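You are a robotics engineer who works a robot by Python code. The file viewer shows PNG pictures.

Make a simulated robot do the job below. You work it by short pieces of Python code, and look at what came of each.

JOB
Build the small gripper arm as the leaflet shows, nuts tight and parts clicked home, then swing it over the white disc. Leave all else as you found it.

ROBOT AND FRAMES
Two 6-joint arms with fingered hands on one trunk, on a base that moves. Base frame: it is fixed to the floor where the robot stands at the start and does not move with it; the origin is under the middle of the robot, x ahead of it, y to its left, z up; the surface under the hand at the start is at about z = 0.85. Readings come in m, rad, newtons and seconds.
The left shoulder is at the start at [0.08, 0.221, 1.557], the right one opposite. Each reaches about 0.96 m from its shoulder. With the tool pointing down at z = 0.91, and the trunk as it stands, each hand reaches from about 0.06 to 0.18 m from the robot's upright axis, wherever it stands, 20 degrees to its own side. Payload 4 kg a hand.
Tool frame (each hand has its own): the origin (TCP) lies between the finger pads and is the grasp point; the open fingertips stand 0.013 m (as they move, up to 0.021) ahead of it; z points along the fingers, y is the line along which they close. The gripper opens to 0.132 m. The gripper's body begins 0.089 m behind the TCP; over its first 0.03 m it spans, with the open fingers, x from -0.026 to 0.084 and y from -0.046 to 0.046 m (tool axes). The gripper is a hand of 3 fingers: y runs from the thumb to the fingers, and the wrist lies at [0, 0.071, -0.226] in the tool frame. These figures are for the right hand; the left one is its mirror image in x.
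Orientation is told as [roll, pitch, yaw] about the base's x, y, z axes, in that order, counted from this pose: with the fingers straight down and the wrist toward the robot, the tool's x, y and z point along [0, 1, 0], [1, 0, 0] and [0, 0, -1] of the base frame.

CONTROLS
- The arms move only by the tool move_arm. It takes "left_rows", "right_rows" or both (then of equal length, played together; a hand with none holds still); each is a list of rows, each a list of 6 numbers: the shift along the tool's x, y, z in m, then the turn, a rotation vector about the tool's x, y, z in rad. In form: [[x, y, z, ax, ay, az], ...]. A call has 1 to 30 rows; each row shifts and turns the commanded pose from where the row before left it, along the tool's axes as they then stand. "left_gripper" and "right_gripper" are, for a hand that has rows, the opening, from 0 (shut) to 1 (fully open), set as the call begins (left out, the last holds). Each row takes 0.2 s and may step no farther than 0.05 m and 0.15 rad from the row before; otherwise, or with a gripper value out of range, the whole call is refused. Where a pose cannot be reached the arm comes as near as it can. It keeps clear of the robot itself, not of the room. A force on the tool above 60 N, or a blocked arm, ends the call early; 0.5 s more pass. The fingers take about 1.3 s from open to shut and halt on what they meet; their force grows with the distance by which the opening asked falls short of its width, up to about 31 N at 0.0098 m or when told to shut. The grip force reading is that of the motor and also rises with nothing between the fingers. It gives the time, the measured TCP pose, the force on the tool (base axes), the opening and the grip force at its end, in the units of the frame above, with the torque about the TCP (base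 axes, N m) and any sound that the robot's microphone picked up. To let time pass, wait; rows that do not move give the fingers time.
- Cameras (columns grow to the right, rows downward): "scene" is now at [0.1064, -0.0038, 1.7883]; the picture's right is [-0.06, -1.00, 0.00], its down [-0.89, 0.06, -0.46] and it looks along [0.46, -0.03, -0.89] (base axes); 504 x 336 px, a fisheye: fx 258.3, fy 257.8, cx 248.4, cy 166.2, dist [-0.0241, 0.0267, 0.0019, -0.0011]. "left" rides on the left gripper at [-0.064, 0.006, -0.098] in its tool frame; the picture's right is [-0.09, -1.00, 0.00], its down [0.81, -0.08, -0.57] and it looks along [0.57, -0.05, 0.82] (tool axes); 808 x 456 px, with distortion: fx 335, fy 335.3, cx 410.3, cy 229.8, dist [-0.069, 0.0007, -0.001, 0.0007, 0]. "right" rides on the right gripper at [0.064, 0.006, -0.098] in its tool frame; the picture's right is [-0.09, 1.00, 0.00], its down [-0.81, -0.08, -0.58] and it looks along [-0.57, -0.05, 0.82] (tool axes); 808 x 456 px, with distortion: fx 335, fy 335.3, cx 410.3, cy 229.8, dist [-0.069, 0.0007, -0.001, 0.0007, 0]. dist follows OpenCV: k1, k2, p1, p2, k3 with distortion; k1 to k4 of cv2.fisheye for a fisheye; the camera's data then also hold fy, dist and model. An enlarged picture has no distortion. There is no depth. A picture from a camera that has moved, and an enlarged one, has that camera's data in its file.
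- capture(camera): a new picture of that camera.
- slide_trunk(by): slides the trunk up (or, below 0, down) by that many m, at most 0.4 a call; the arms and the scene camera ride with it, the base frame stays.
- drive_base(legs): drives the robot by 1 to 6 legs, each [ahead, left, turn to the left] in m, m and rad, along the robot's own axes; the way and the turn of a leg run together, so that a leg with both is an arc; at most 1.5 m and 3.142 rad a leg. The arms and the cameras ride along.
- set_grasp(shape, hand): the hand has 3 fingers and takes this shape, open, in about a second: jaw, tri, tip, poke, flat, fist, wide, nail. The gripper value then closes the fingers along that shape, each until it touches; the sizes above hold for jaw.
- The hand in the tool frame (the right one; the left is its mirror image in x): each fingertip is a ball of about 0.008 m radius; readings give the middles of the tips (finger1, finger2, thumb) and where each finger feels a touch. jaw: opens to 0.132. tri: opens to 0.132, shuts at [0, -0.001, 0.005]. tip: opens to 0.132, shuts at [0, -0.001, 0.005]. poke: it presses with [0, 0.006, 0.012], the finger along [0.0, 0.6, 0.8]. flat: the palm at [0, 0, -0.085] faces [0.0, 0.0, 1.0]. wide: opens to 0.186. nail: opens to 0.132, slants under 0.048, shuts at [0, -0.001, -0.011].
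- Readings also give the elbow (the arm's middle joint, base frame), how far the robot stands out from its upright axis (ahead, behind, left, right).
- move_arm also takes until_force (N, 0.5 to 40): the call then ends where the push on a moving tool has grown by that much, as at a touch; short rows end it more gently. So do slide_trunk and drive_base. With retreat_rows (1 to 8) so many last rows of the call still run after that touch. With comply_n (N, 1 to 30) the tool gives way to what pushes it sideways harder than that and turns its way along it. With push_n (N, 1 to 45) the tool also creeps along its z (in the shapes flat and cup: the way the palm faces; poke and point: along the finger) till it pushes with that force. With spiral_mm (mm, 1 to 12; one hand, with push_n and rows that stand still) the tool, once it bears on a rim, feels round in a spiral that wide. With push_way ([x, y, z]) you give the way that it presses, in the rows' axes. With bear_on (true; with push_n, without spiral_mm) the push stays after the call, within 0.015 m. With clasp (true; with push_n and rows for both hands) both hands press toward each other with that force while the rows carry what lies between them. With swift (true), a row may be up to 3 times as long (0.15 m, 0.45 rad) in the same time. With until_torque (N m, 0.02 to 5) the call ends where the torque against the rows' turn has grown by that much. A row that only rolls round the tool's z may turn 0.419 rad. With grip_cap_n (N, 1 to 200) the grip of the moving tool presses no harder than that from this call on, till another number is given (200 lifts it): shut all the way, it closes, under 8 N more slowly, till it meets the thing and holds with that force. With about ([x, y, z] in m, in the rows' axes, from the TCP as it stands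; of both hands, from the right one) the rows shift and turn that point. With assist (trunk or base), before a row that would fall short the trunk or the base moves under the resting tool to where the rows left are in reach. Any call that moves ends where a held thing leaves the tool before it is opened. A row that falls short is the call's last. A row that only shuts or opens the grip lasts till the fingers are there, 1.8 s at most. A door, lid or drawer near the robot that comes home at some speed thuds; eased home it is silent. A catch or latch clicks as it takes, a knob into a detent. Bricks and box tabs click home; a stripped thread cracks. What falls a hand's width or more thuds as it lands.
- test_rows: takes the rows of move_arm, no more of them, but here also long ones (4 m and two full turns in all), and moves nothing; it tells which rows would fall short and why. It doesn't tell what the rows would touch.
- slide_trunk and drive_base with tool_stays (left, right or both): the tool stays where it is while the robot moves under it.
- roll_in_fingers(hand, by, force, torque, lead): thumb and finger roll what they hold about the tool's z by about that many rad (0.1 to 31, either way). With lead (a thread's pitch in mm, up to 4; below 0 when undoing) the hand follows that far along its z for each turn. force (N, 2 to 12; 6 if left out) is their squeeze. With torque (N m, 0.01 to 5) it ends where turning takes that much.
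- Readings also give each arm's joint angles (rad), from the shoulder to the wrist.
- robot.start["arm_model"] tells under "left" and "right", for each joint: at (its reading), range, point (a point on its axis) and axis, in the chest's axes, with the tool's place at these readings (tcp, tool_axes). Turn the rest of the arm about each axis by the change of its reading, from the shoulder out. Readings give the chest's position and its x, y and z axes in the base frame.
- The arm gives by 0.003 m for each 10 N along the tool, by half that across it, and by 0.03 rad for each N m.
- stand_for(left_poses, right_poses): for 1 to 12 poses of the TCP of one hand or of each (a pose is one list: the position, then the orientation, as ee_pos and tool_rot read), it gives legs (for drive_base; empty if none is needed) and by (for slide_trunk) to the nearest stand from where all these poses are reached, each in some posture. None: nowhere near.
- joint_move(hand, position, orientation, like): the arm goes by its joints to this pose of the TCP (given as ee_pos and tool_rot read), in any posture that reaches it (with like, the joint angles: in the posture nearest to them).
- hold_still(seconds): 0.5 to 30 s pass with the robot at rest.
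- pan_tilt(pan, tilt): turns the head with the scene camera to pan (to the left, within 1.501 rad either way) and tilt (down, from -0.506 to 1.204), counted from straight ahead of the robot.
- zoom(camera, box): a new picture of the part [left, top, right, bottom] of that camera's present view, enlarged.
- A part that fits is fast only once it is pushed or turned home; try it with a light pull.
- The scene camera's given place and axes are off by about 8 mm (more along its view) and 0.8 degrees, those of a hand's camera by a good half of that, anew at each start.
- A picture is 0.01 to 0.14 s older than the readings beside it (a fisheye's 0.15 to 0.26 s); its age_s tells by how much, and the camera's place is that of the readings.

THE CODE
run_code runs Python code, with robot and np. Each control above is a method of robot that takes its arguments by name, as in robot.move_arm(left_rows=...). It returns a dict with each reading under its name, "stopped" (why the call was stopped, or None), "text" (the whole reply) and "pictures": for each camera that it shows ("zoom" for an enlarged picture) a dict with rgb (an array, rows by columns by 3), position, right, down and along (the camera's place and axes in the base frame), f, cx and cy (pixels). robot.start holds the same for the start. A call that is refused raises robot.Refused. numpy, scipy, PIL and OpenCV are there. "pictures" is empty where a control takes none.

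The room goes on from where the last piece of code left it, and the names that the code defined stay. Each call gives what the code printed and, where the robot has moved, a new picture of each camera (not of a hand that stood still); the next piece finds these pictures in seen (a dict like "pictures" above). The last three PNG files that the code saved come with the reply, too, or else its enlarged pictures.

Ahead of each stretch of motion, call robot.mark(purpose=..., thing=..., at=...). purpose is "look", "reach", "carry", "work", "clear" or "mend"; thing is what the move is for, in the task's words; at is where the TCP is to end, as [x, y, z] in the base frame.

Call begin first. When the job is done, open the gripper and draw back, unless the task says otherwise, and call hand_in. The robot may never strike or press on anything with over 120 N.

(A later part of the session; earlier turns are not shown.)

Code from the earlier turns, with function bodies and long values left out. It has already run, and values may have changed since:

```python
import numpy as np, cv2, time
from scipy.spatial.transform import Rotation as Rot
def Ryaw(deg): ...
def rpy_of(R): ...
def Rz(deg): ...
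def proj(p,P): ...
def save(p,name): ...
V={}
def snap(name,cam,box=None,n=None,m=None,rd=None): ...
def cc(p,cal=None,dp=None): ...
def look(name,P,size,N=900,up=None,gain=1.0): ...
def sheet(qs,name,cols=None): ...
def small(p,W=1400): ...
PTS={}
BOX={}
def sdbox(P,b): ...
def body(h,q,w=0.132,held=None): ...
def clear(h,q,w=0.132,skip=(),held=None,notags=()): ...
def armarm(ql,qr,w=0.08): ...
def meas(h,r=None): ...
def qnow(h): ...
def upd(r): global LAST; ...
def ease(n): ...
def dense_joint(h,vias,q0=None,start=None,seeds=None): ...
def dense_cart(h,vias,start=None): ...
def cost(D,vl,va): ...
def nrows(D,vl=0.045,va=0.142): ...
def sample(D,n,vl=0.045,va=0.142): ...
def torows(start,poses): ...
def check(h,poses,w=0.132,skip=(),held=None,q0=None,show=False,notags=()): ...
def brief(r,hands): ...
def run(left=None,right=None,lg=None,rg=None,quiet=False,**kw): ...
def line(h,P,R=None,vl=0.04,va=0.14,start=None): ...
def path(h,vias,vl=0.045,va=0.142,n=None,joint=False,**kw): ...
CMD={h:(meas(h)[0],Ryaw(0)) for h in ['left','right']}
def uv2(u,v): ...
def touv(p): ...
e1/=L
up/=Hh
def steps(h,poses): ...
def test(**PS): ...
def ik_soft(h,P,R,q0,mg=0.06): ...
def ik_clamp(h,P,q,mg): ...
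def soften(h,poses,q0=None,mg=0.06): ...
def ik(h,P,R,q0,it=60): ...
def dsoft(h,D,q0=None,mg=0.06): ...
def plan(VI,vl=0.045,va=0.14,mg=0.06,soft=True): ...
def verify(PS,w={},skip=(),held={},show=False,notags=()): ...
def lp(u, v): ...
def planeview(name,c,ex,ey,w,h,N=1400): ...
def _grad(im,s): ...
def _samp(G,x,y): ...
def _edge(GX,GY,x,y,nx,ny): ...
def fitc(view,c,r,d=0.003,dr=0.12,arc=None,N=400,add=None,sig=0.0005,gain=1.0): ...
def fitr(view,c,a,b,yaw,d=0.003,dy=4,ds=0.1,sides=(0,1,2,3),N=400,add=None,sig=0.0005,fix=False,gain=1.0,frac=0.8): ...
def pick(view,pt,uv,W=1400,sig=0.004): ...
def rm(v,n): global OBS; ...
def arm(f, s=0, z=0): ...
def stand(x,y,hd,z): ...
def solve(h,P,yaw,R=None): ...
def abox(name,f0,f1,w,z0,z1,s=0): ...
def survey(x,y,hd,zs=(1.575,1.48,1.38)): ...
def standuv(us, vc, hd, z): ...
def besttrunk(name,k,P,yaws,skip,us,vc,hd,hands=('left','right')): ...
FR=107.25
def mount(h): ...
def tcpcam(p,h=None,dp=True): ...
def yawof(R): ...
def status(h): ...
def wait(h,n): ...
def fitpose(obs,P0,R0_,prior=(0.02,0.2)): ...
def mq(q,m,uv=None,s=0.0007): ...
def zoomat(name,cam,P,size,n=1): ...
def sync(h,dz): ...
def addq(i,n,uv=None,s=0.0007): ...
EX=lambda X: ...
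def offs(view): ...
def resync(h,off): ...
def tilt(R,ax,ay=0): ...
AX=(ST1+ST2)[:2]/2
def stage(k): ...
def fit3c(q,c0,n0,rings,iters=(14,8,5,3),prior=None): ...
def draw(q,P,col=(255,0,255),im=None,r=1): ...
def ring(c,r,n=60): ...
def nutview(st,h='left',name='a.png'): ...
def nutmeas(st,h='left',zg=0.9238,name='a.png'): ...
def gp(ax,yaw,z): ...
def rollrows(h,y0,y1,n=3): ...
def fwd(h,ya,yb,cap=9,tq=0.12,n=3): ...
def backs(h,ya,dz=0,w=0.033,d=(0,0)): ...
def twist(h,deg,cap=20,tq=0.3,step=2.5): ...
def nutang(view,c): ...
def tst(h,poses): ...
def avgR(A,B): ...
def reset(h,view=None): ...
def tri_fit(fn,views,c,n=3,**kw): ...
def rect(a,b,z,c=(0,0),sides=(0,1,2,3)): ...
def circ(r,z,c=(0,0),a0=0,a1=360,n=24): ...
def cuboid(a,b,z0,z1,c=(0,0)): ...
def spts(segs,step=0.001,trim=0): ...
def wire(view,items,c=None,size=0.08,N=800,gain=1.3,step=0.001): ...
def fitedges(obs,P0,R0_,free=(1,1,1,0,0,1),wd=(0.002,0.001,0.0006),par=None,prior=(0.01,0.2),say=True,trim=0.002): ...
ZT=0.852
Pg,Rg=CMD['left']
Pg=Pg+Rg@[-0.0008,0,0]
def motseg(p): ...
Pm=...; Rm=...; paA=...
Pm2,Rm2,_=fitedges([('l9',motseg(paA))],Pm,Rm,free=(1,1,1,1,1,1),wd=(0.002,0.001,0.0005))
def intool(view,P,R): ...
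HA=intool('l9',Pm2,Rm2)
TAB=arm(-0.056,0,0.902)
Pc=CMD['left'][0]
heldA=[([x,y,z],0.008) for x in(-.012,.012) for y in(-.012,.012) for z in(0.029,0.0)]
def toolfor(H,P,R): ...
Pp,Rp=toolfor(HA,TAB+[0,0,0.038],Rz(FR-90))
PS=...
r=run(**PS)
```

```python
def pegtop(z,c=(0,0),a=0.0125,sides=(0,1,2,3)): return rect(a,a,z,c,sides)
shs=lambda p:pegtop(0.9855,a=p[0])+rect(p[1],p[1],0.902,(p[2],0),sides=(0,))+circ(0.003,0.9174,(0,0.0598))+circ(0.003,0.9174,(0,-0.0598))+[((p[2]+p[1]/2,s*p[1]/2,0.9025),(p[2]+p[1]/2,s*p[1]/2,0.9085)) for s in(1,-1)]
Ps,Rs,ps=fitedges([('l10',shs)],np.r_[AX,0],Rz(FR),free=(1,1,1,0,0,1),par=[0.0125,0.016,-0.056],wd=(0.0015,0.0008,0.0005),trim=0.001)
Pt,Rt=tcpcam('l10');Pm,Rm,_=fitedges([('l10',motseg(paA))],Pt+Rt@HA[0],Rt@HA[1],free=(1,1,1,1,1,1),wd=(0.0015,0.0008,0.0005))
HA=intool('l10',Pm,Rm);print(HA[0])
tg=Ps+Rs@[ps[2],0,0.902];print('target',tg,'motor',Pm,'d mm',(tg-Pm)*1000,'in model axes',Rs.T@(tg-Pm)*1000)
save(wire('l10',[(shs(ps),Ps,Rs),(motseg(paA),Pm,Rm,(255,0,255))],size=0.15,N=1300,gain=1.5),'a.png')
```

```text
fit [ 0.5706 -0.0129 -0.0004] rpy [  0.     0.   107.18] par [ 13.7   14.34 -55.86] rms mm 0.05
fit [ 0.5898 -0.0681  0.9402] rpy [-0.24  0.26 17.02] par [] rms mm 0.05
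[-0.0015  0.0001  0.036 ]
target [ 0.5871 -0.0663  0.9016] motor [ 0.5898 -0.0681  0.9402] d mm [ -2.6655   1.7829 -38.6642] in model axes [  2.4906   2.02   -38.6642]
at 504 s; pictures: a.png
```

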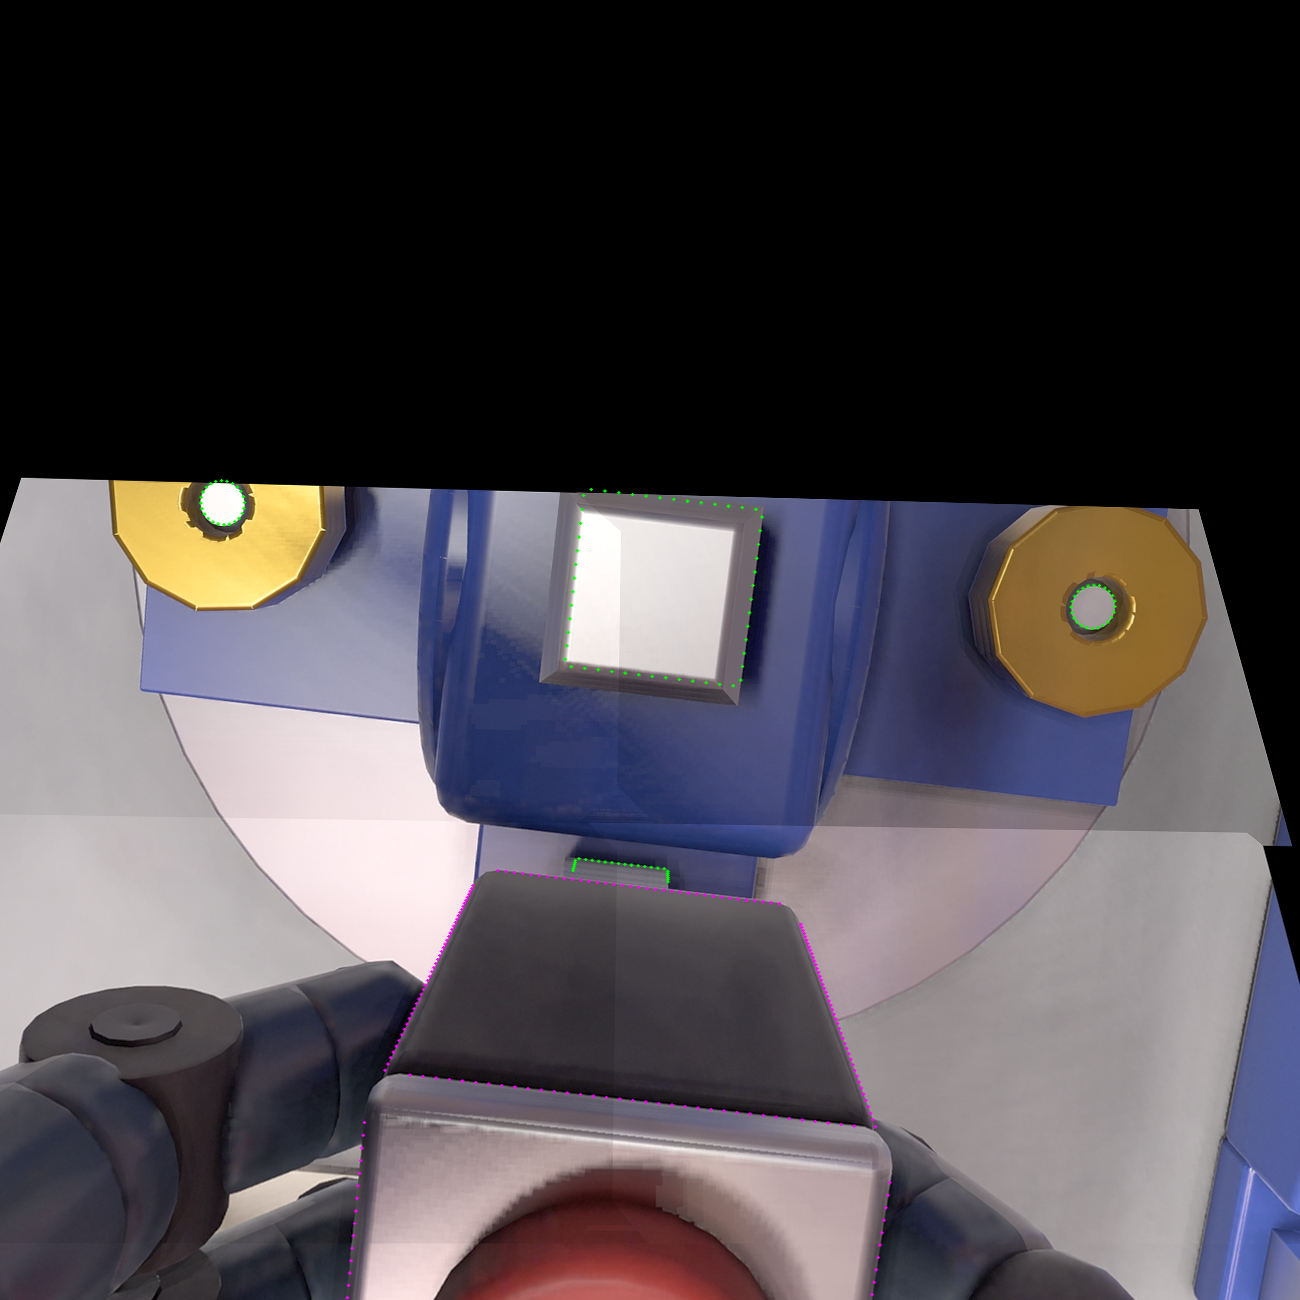

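```python
q1=fitr('l10',np.r_[Ps[:2]+[-0.0006,-0.0008],0.9855],0.0118,0.0118,FR,d=0.0008,ds=0.04);print(q1['c'],q1['a'],q1['b'],q1['yaw'])
foot=lambda p:rect(p[0],p[0],0,sides=(0,))+[((p[0]/2,s*p[0]/2,0.0005),(p[0]/2,s*p[0]/2,0.008)) for s in(1,-1)]
Pf,Rf,pf=fitedges([('l10',foot)],tg+Rs@[-0.0008,0.0007,0],Rs,free=(1,1,0,0,0,0),par=[0.016],wd=(0.0007,0.0004),trim=0.001)
print('top peg ->',q1['c']+Rs@[-0.056,0,0],'foot',Pf)
sheet([cv2.resize(q1['rgb'],(600,600)),wire('l10',[(foot(pf),Pf,Rf)],size=0.04,N=600,gain=2)],'a.png')
print(Rz(-FR)@(PTS['speg1']-PTS['speg0']),np.linalg.norm((PTS['speg1']-PTS['speg0'])[:2]))
```

```text
[ 0.5699 -0.0139  0.9855] 0.011484267921351229 0.011617590449516147 107.1209795382703
fit [ 0.5865 -0.0672  0.9016] rpy [  0.     0.   107.18] par [15.88] rms mm 0.01
top peg -> [ 0.5864 -0.0674  0.9855] foot [ 0.5865 -0.0672  0.9016]
[-0.0017  0.0562 -0.0656] 0.05618073344947982
at 504 s; pictures: a.png
```

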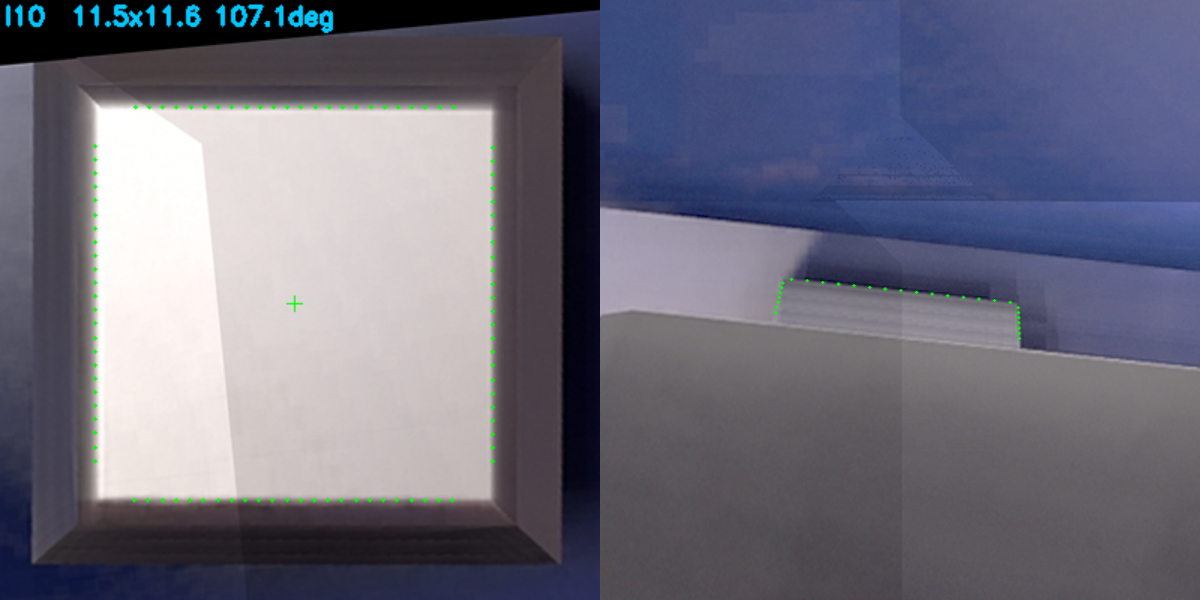

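```python
Pc,Rc=CMD['left'];Pa=Pc+[-0.0033,0.0008,0];zb=0.9402+0.0004  # height of the motor's foot now
Rc2=Rot.from_rotvec(np.radians([0,0,0.12])).as_matrix()@Rc
ps=[(Pa+[0,0,z-zb],Rc2) for z in (0.937,0.932,0.927,0.923,0.920,0.917,0.914,0.911,0.908,0.906,0.904,0.9025,0.901,0.8995,0.898)]
zA=Pa[2]-zb   # TCP height minus foot height
r=run(left=ps,until_force=6)
print(r['text'][:300]);print(r['left_fingertips']);P,R=status('left');print('foot z',(P+R@HA[0])[2],(meas('left')[0]+R@HA[0])[2])
```

```text
t=507.3 stopped: stopped in row 15 (left hand): the force on the tool changed by as much as was asked; the commanded pose now lies on the row's line, as far along as the tool got {'left_touch': [[-0.0115, 0.0207, 0.0048], [0.0118, 0.0213, 0.0053], [0.0003, -0.0186, 0.0032]], "left joints allow a turn about the tool's z of": [0.698, -1.571], 'heard': 'snap', 'stopped in row 15 (left hand)': "the force on the tool changed by as much as was asked; the commanded pose now lies on the row's line, as far along as the tool got"}
  left [ 0.5881 -0.0692  0.9408] [  -0.     -2.18 -163.12] err mm [ 0.9 -1.9  7.7] F [1.0, 2.3, -2.5] M [0.04, -0.15, -0.03] w 0.0355 grip 31.3 q [-0.6   0.45  1.24 -0.53 -1.28 -2.19] chest z 1.4878
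clock: 507.3
left_ee_pos: [0.5881, -0.0692, 0.9408]
left_tool_rot: [0.0, -0.038, -2.847]
left_ft_force: [1.0, 2.3, -2.5]
left_moment: [0.04, -0.15, -0.03]
left_width: 0.0355
left_finger_force: 31.3
left_shape: jaw
left_fingertips: [[-0.0117, 0.0251, 0.0053], [0.0119, 0.0247, 0.0046], [-0.0007, -0.02
[[-0.0117, 0.0251, 0.0053], [0.0119, 0.0247, 0.0046], [-0.0007, -0.0249, 0.0033]]
left cam tcp [ 0.5878 -0.0696  0.9401] [   0.07   -2.13 -163.15] | read [ 0.5881 -0.0692  0.9408] [  -0.     -2.18 -163.12] | cmd [ 0.5872 -0.0673  0.9331] [   0.02   -2.2  -162.84] | cam-cmd [ 0.7 -2.3  7. ] read-cmd [ 0.9 -1.9  7.7]
foot z 0.9041249001767748 0.9048056935831349
at 507 s; pictures: scene, left
```

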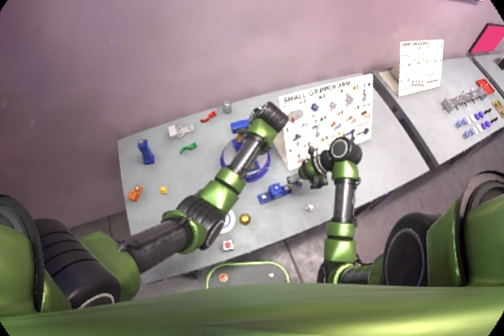

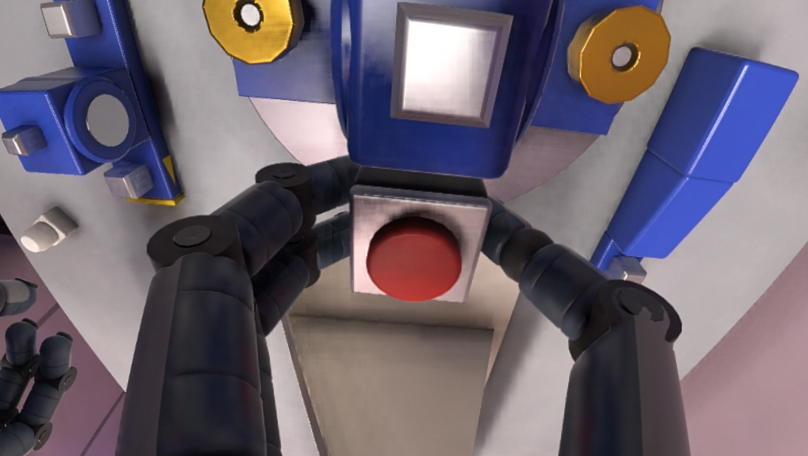

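```python
snap('l11','left',box=[300,0,560,320],n=1,m=2)
Pt,Rt=tcpcam('l11')
ms=[motseg(paA)[i] for i in (0,1,2,3)]
Pm,Rm,_=fitedges([('l11',ms)],Pt+Rt@HA[0],Rz(FR-90),free=(1,1,1,0,0,1),wd=(0.0012,0.0006,0.0004))
print('in tool',intool('l11',Pm,Rm)[0])
q1=fitr('l11',np.r_[0.5706,-0.0139,0.9855],0.0116,0.0116,FR,d=0.002,ds=0.04);print(q1['c'],q1['a'],q1['b'],q1['yaw'])
save(wire('l11',[(ms,Pm,Rm)],size=0.09,N=900,gain=1.5),'a.png')
```

```text
fit [ 0.5864 -0.0683  0.9038] rpy [ 0.  0. 17.] par [] rms mm 0.04
in tool [-0.0017 -0.0004  0.0364]
[ 0.5698 -0.0151  0.9855] 0.011464658520864757 0.011551141926577965 106.98148409242741
at 507 s; pictures: a.png
```

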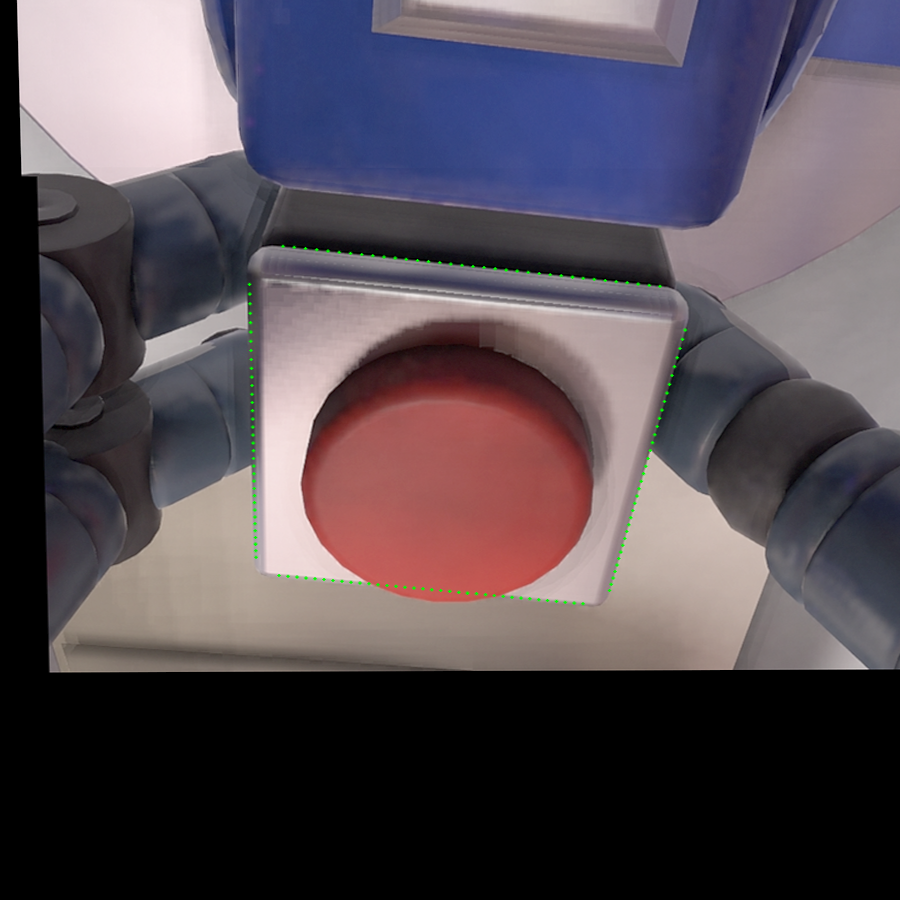

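```python
def rs(r,h='left'): print('t %.1f'%r['clock'],'z',r[h+'_ee_pos'],'F',r[h+'_ft_force'],'mean',r.get(h+'_mean force'),'M',r[h+'_moment'],'heard',r.get('heard'),(r['stopped'] or '')[:60])
CMD['left']=(np.array([0.5879,-0.0694,0.9405]),CMD['left'][1]);Pc,Rc=CMD['left']
robot.mark(purpose='work',thing='tall motor',at=[0.588,-0.069,0.938])
r=run(left=[(Pc+[0,0.0003,-z],Rc) for z in (0.0015,0.003,0.004,0.004,0.004)],quiet=True);rs(r)
r=run(left=[(Pc+[0,0.0003,z],Rc) for z in (-0.002,0,0.001,0.001,0.001,0.001)],quiet=True);rs(r)
zoomat('t1','left',Pm+[0,0,0.05],0.06);Pt,Rt=tcpcam('t1');Pm,Rm,_=fitedges([('t1',ms)],Pt+Rt@HA[0],Rz(FR-90),free=(1,1,1,0,0,1),wd=(0.0012,0.0006,0.0004));print(intool('t1',Pm,Rm)[0],Pt)
```

```text
t 508.4 z [0.5881, -0.0693, 0.9405] F [1.3, 2.6, 5.4] mean [1.91, 3.46, 4.5] M [0.06, -0.1, -0.01] heard None 
t 509.7 z [0.5881, -0.0693, 0.941] F [0.3, 2.7, -6.0] mean [0.33, 2.31, -3.81] M [0.03, -0.15, 0.0] heard None 
fit [ 0.5863 -0.0682  0.904 ] rpy [ 0.    0.   16.98] par [] rms mm 0.03
[-0.0018 -0.0003  0.0364] [ 0.5878 -0.0696  0.9404]
at 510 s; pictures: scene, 708_zoom.png
```

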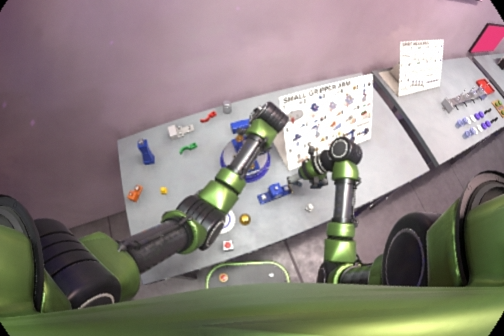

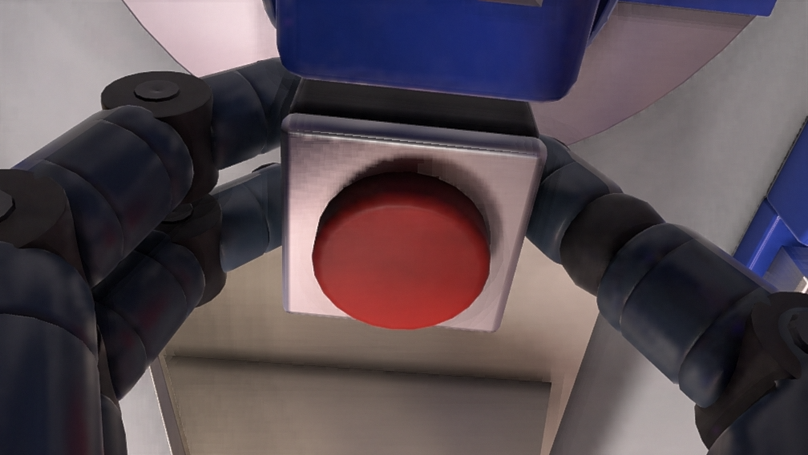

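```python
C=np.array([0.59,0.37,0.925])
ok=[]
for k,v in V.items():
    p=cc(k);u=proj(p,C);d=(C-p['position'])@p['along']
    if d>0 and 0<u[0]<p['rgb'].shape[1] and 0<u[1]<p['rgb'].shape[0]: ok.append(k)
print(ok)
sheet([look(k,C,0.19,600,up=[0,0,1],gain=1.4) for k in ok[:6]],'a.png',3)
# leaflet, step 5 and the finished model
save(cv2.resize(planeview('s0',lp(0.26,0.15),e1,up,0.54,0.31,2000),(1800,1033)),'b.png')
```

```text
['s0', 'l0', 's1', 'r1', 's3']
at 510 s; pictures: a.png, b.png
```

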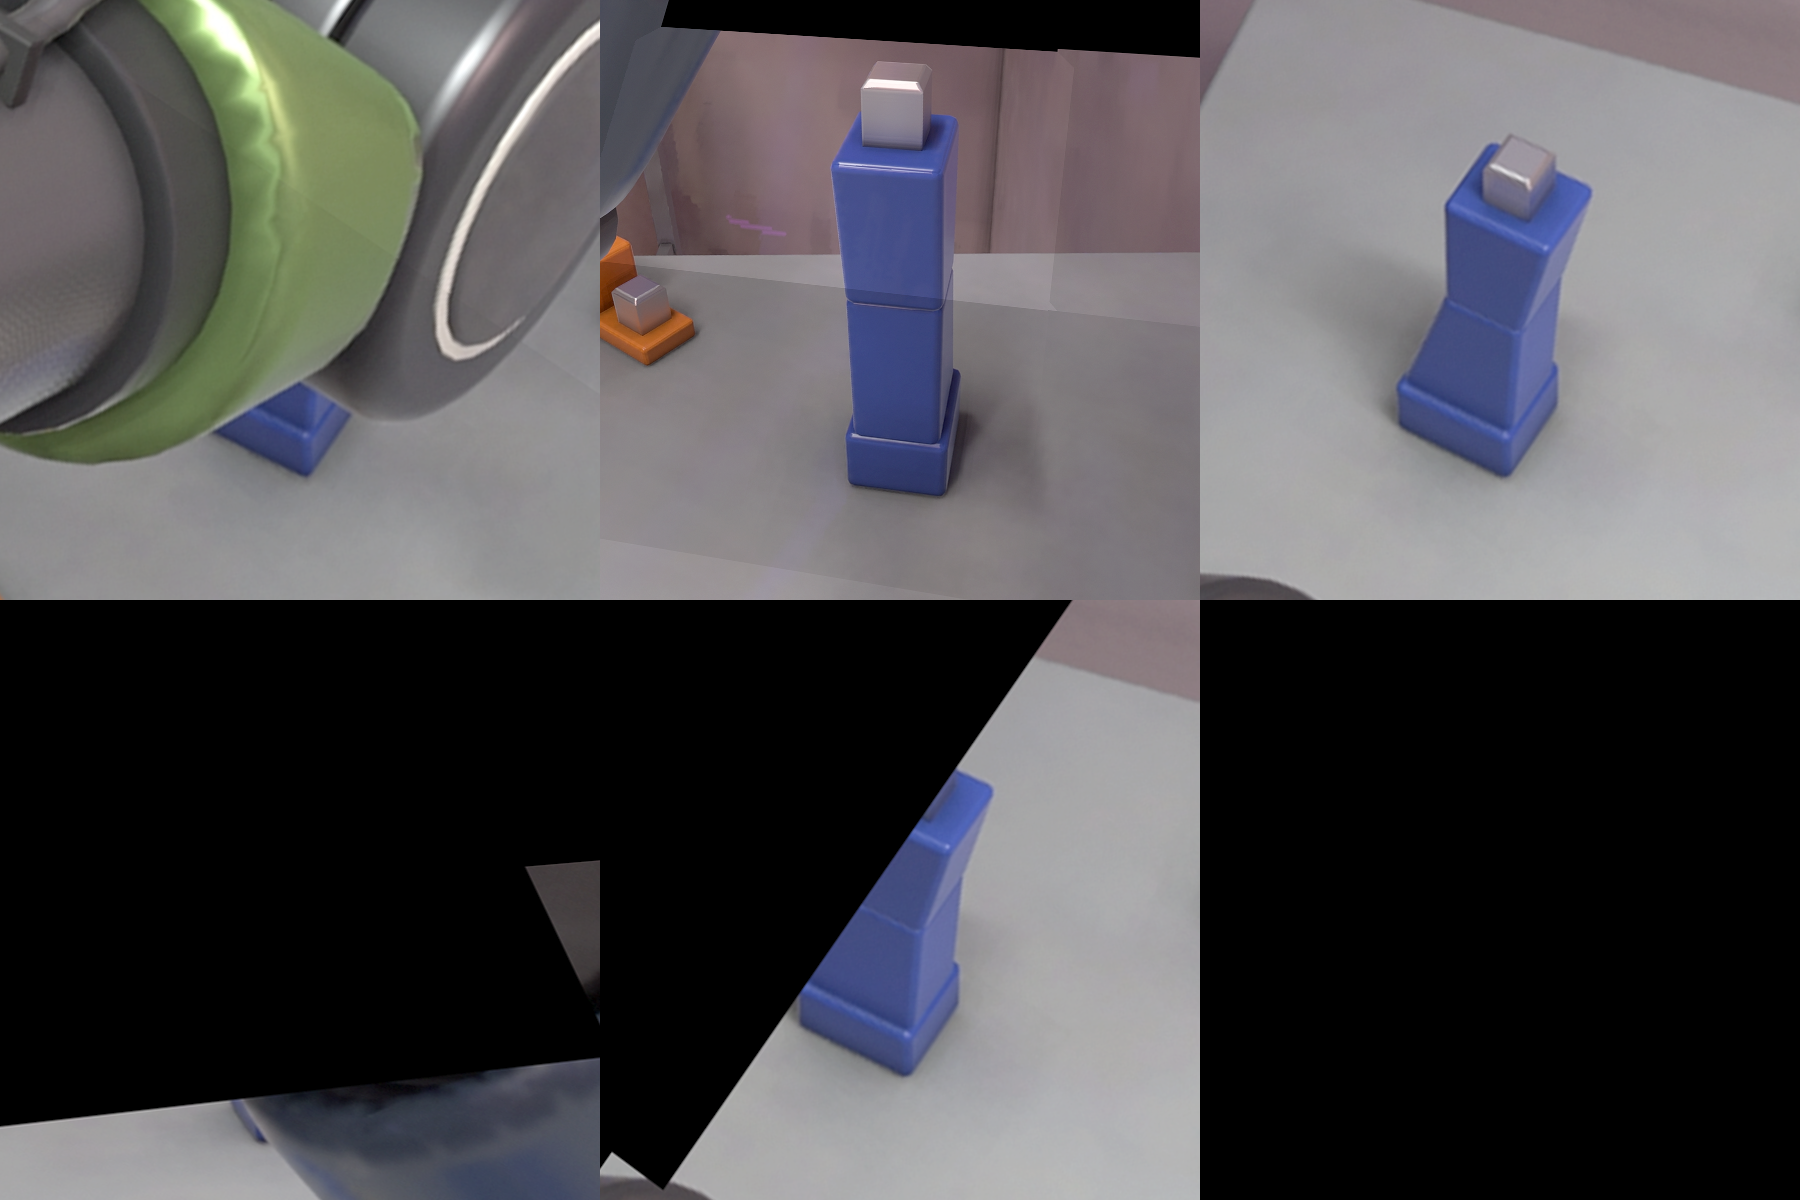

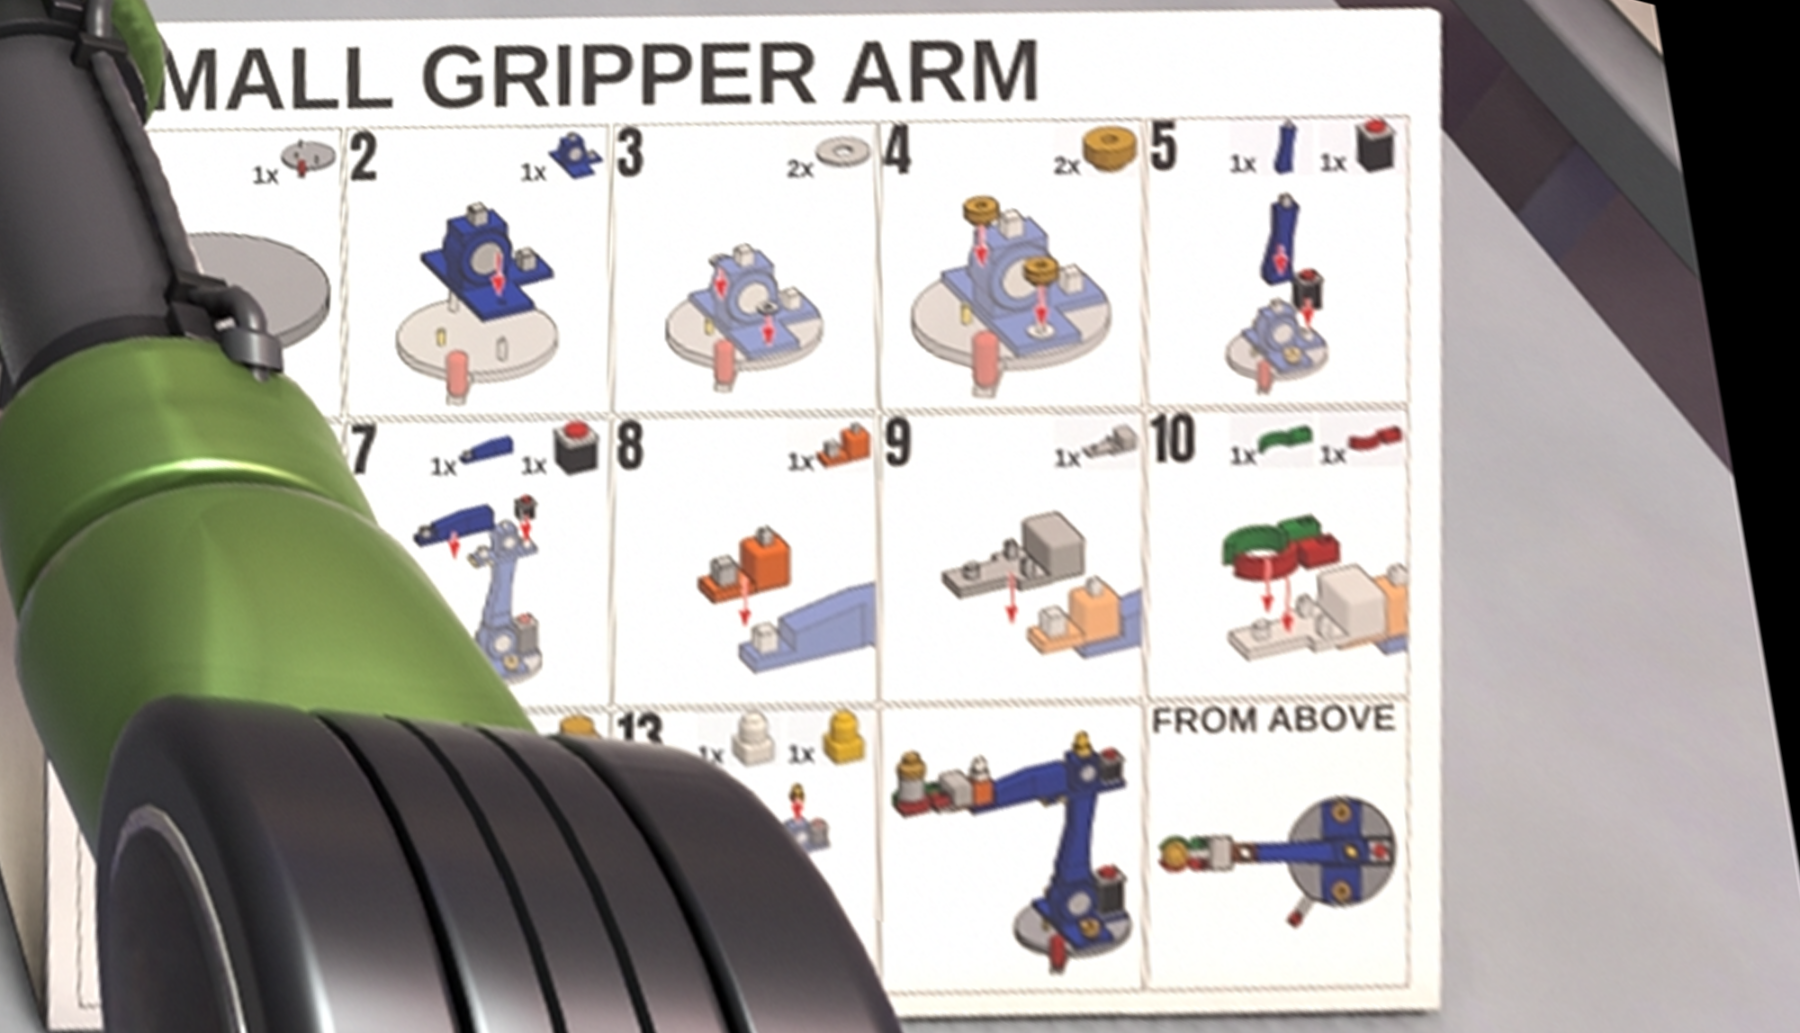

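```python
def frustum(a0,b0,z0,c0,a1,b1,z1,c1):
    A=rect(a0,b0,z0,(c0,0));B=rect(a1,b1,z1,(c1,0));return A,B,[(p[0],q[0]) for p,q in zip(A,B)]
def colmodel(p):
    A,Bw,h0,a0,b,h1,a1,c1,h2,a2,c2=p
    f0=frustum(A,Bw,0,0,A,Bw,h0,0);f1=frustum(a0,b,h0,0,a1,b,h1,c1);f2=frustum(a1,b,h1,c1,a2,b,h2,c2)
    return dict(foot=f0[0],ftop=f0[1],fv=f0[2],lbot=f1[0],waist=f1[1],lv=f1[2],top=f2[1],uv=f2[2],peg=pegtop(h2+0.018,(c2,0),0.012))
def sel(M,**k): return [M[n][i] for n,ix in k.items() for i in ix]
# corners: 0:(+x,-y) 1:(+x,+y) 2:(-x,+y) 3:(-x,-y); part x = front (95.7 deg), y = toward the robot
pc0=np.array([0.042,0.033,0.019,0.038,0.027,0.078,0.027,-0.010,0.13,0.034,-0.016])
Pcol=np.array([0.590,0.378,ZT]);Rcol=Rz(95.7)
allc=lambda p:sum(colmodel(p).values(),[])
sheet([wire(k,[(allc(pc0),Pcol,Rcol)],size=0.17,N=850,gain=1.4,step=0.002) for k in('l0','s1')],'a.png')
```

```text
at 510 s; pictures: a.png
```

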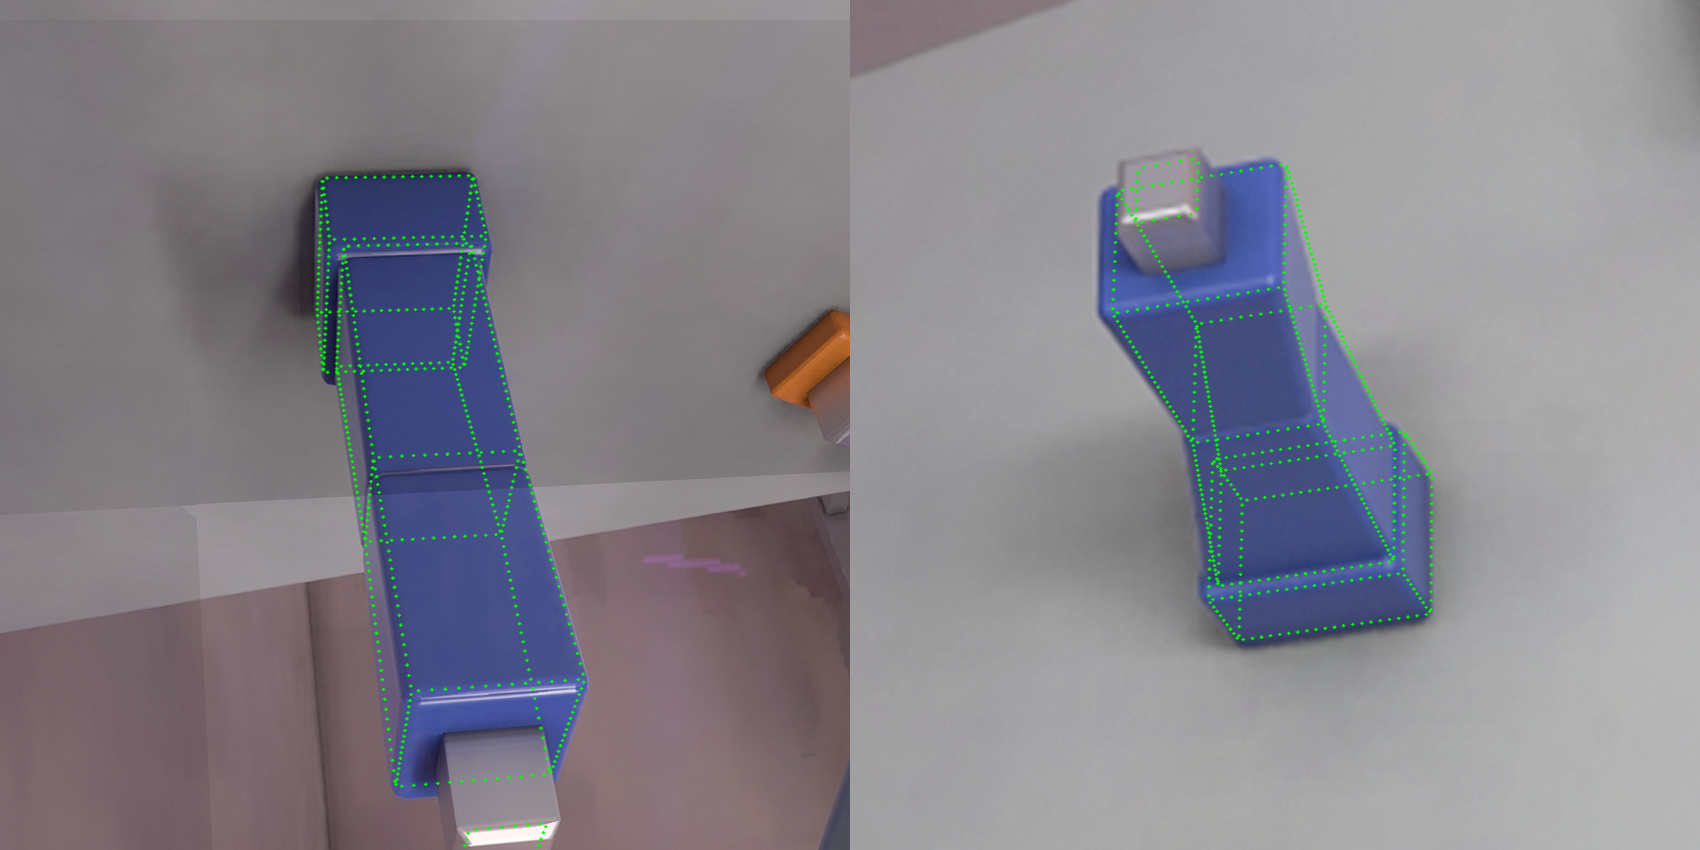

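```python
o=[('l0',lambda p:sel(colmodel(p),foot=[2],fv=[0,2],lv=[0,2],uv=[0,2],top=[0,1],waist=[2],lbot=[2],peg=[0,1,3])),('s1',lambda p:sel(colmodel(p),foot=[1,2],fv=[1,3],lv=[1,3],uv=[1,3],top=[0,3],waist=[1],peg=[0,3]))]
pc1=np.array([0.043,0.034,0.020,0.040,0.029,0.081,0.028,-0.009,0.131,0.036,-0.0155])
Pcol,Rcol,pc=fitedges(o,Pcol,Rcol,free=(1,1,0,0,0,1),par=pc1,wd=(0.0015,0.001,0.0007))
sheet([wire(k,[(f(pc),Pcol,Rcol)],size=0.17,N=850,gain=1.4,step=0.002) for k,f in o],'a.png')
stage(2)
Pc,Rc=CMD['left'];gc=Pcol+Rcol@[pc[7],0,pc[5]];print(gc)
PS=plan({'left':[(Pc+[0,0,0.05],Ryaw(-162)),(np.array([0.60,-0.03,1.035]),Ryaw(-145)),(np.array([0.635,0.07,1.04]),Ryaw(-95)),(np.array([0.66,0.2,1.04]),Ryaw(-20)),(np.array([0.64,0.31,1.06]),Ryaw(45)),(np.r_[gc[:2],1.04],Ryaw(95.7))]})
PS['left']=wait('left',2)+PS['left']+[PS['left'][-1]]
verify(PS,w={'left':0.075},skip=('table',),show=True)
```

```text
fit [0.5898 0.3783 0.852 ] rpy [ 0.    0.   96.63] par [ 42.72  34.36  22.8   40.16  28.7   81.22  26.6   -9.79 131.07  35.9  -14.49] rms mm 0.08
[0.5909 0.3686 0.9332]
0 [ 0.5879 -0.0691  0.9415] [   0.   -2. -163.] [-0.6   0.46  1.22 -0.52 -1.27 -2.19] True 0.74 (0.016, 'm_motA', 'tip')
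1 [ 0.5879 -0.0691  0.9415] [   0.   -2. -163.] [-0.6   0.46  1.22 -0.52 -1.27 -2.19] True 0.74 (0.016, 'm_motA', 'tip')
2 [ 0.5879 -0.0691  0.9505] [   0.   -2. -163.] [-0.6   0.46  1.25 -0.53 -1.29 -2.2 ] True 0.72 (0.016, 'm_motA', 'tip')
3 [ 0.5879 -0.0691  0.9775] [   0.   -0. -162.] [-0.61  0.45  1.33 -0.54 -1.35 -2.22] True 0.66 (0.0204, 'm_sh', 'tip')
4 [ 0.5909 -0.0593  1.0144] [   0.    0. -157.] [-0.6   0.47  1.41 -0.57 -1.47 -2.21] True 0.54 (0.0402, 'm_sh', 'tip')
5 [ 0.5968 -0.0402  1.0309] [   0.    0. -149.] [-0.57  0.49  1.43 -0.61 -1.56 -2.14] True 0.45 (0.0455, 'm_shp', 'tip')
6 [ 0.6026 -0.0223  1.0358] [   0.    0. -141.] [-0.55  0.5   1.42 -0.65 -1.63 -2.06] True 0.38 (0.0426, 'm_shp', 'tip')
7 [ 0.6087 -0.0054  1.0372] [   0.    0. -133.] [-0.52  0.52  1.39 -0.68 -1.69 -1.97] True 0.32 (0.0408, 'm_shp', 'tip')
8 [0.6149 0.011  1.0383] [   0.    0. -125.] [-0.49  0.54  1.36 -0.7  -1.75 -1.88] True 0.26 (0.0413, 'm_shp', 'tip')
9 [0.621  0.0271 1.0391] [   0.    0. -117.] [-0.46  0.57  1.32 -0.72 -1.8  -1.79] True 0.2 (0.0432, 'm_shp', 'tip')
10 [0.6267 0.0427 1.0397] [   0.    0. -109.] [-0.43  0.59  1.28 -0.73 -1.86 -1.7 ] True 0.14 (0.0481, 'm_shp', 'tip')
11 [0.6317 0.0581 1.0399] [   0.    0. -101.] [-0.4   0.62  1.24 -0.73 -1.92 -1.6 ] True 0.09 (0.056, 'm_shp', 'tip')
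12 [0.6446 0.074  1.0399] [  2.  -0. -94.] [-0.37  0.64  1.19 -0.72 -1.95 -1.49] True 0.06 (0.072, 'm_shp', 'tip')
13 [0.6639 0.0905 1.0395] [  5.  -1. -86.] [-0.33  0.67  1.14 -0.7  -1.95 -1.37] True 0.06 (0.0918, 'm_sh', 'tip')
14 [0.6817 0.1064 1.0386] [  7.  -3. -79.] [-0.29  0.7   1.09 -0.67 -1.95 -1.24] True 0.06 (0.1134, 'm_sh', 'tip')
15 [0.6974 0.1216 1.0375] [  9.  -5. -72.] [-0.26  0.73  1.03 -0.63 -1.95 -1.11] True 0.06 (0.1323, 'body', 'tip')
16 [0.711  0.1359 1.0362] [ 10.  -8. -64.] [-0.22  0.76  0.98 -0.57 -1.95 -0.99] True 0.06 (0.1261, 'body', 'tip')
17 [0.7225 0.1495 1.035 ] [ 11. -10. -57.] [-0.19  0.78  0.94 -0.51 -1.95 -0.86] True 0.06 (0.1214, 'body', 'tip')
18 [0.732  0.1626 1.0338] [ 11. -13. -49.] [-0.15  0.8   0.9  -0.45 -1.95 -0.74] True 0.06 (0.1177, 'body', 'tip')
19 [0.7397 0.1753 1.0328] [ 10. -16. -42.] [-0.12  0.82  0.87 -0.38 -1.95 -0.61] True 0.06 (0.1146, 'body', 'tip')
20 [0.7458 0.1879 1.032 ] [  9. -18. -34.] [-0.09  0.83  0.84 -0.31 -1.95 -0.49] True 0.06 (0.112, 'body', 'tip')
21 [0.7504 0.2004 1.0314] [  8. -20. -26.] [-0.06  0.84  0.83 -0.24 -1.95 -0.38] True 0.06 (0.1099, 'body', 'tip')
22 [0.754  0.2132 1.0318] [  6. -22. -17.] [-0.03  0.85  0.82 -0.17 -1.95 -0.26] True 0.06 (0.109, 'body', 'tip')
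23 [0.757  0.2262 1.0334] [  3. -24.  -9.] [-0.    0.85  0.83 -0.09 -1.95 -0.14] True 0.06 (0.1095, 'body', 'tip')
24 [0.759  0.2392 1.0359] [  1. -25.  -0.] [ 0.03  0.84  0.84 -0.02 -1.95 -0.03] True 0.06 (0.1112, 'body', 'tip')
25 [0.76   0.2519 1.039 ] [ -2. -25.   9.] [ 0.06  0.84  0.86  0.06 -1.95  0.09] True 0.06 (0.1139, 'body', 'tip')
26 [0.7595 0.2643 1.0424] [ -5. -25.  17.] [ 0.08  0.83  0.88  0.13 -1.95  0.2 ] True 0.06 (0.1174, 'body', 'tip')
27 [0.7576 0.2761 1.0459] [ -8. -24.  26.] [ 0.11  0.82  0.91  0.21 -1.95  0.32] True 0.06 (0.1216, 'body', 'tip')
28 [0.754  0.2874 1.0494] [-11. -23.  35.] [ 0.14  0.81  0.94  0.28 -1.95  0.44] True 0.06 (0.1262, 'body', 'tip')
29 [0.7485 0.2981 1.0525] [-13. -21.  43.] [ 0.17  0.79  0.97  0.36 -1.95  0.57] True 0.06 (0.131, 'body', 'tip')
30 [0.741  0.3082 1.0551] [-14. -18.  51.] [ 0.2   0.78  1.    0.43 -1.95  0.69] True 0.06 (0.1278, 'column', 'tip')
31 [0.7312 0.3177 1.0567] [-15. -14.  58.] [ 0.23  0.76  1.04  0.5  -1.95  0.82] True 0.06 (0.1221, 'column', 'tip')
32 [0.7186 0.327  1.0573] [-15. -11.  65.] [ 0.26  0.73  1.09  0.57 -1.95  0.95] True 0.06 (0.1136, 'column', 'tip')
33 [0.7027 0.3365 1.0568] [-14.  -8.  72.] [ 0.29  0.7   1.14  0.63 -1.95  1.08] True 0.06 (0.1023, 'column', 'tip')
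34 [0.6831 0.3461 1.0549] [-12.  -5.  79.] [ 0.32  0.66  1.21  0.68 -1.95  1.22] True 0.06 (0.083, 'column', 'tip')
35 [0.6598 0.3557 1.0514] [-10.  -2.  87.] [ 0.35  0.61  1.28  0.72 -1.95  1.35] True 0.06 (0.0576, 'column', 'tip')
36 [0.6343 0.3645 1.0463] [-7. -1. 93.] [ 0.38  0.56  1.35  0.75 -1.95  1.47] True 0.06 (0.0358, 'column', 'tip')
37 [0.6169 0.3695 1.0422] [-5.  0. 98.] [ 0.4   0.52  1.4   0.75 -1.95  1.55] True 0.06 (0.0299, 'column', 'tip')
38 [0.6109 0.3711 1.0407] [-4.  0. 99.] [ 0.41  0.51  1.41  0.76 -1.95  1.58] True 0.06 (0.0291, 'column', 'tip')
39 [0.6109 0.3711 1.0407] [-4.  0. 99.] [ 0.41  0.51  1.41  0.76 -1.95  1.58] True 0.06 (0.0291, 'column', 'tip')
left 40 rows; joint margin 0.06, largest joint step 0.13 bad [] clearance (0.016, 'm_motA', 'tip', 0) end q [ 0.41  0.51  1.41  0.76 -1.95  1.58]
arm to arm 0.1025 [(np.float64(0.0383), np.float64(0.1399))]
every row is in reach
left
at 510 s; pictures: scene, a.png
```

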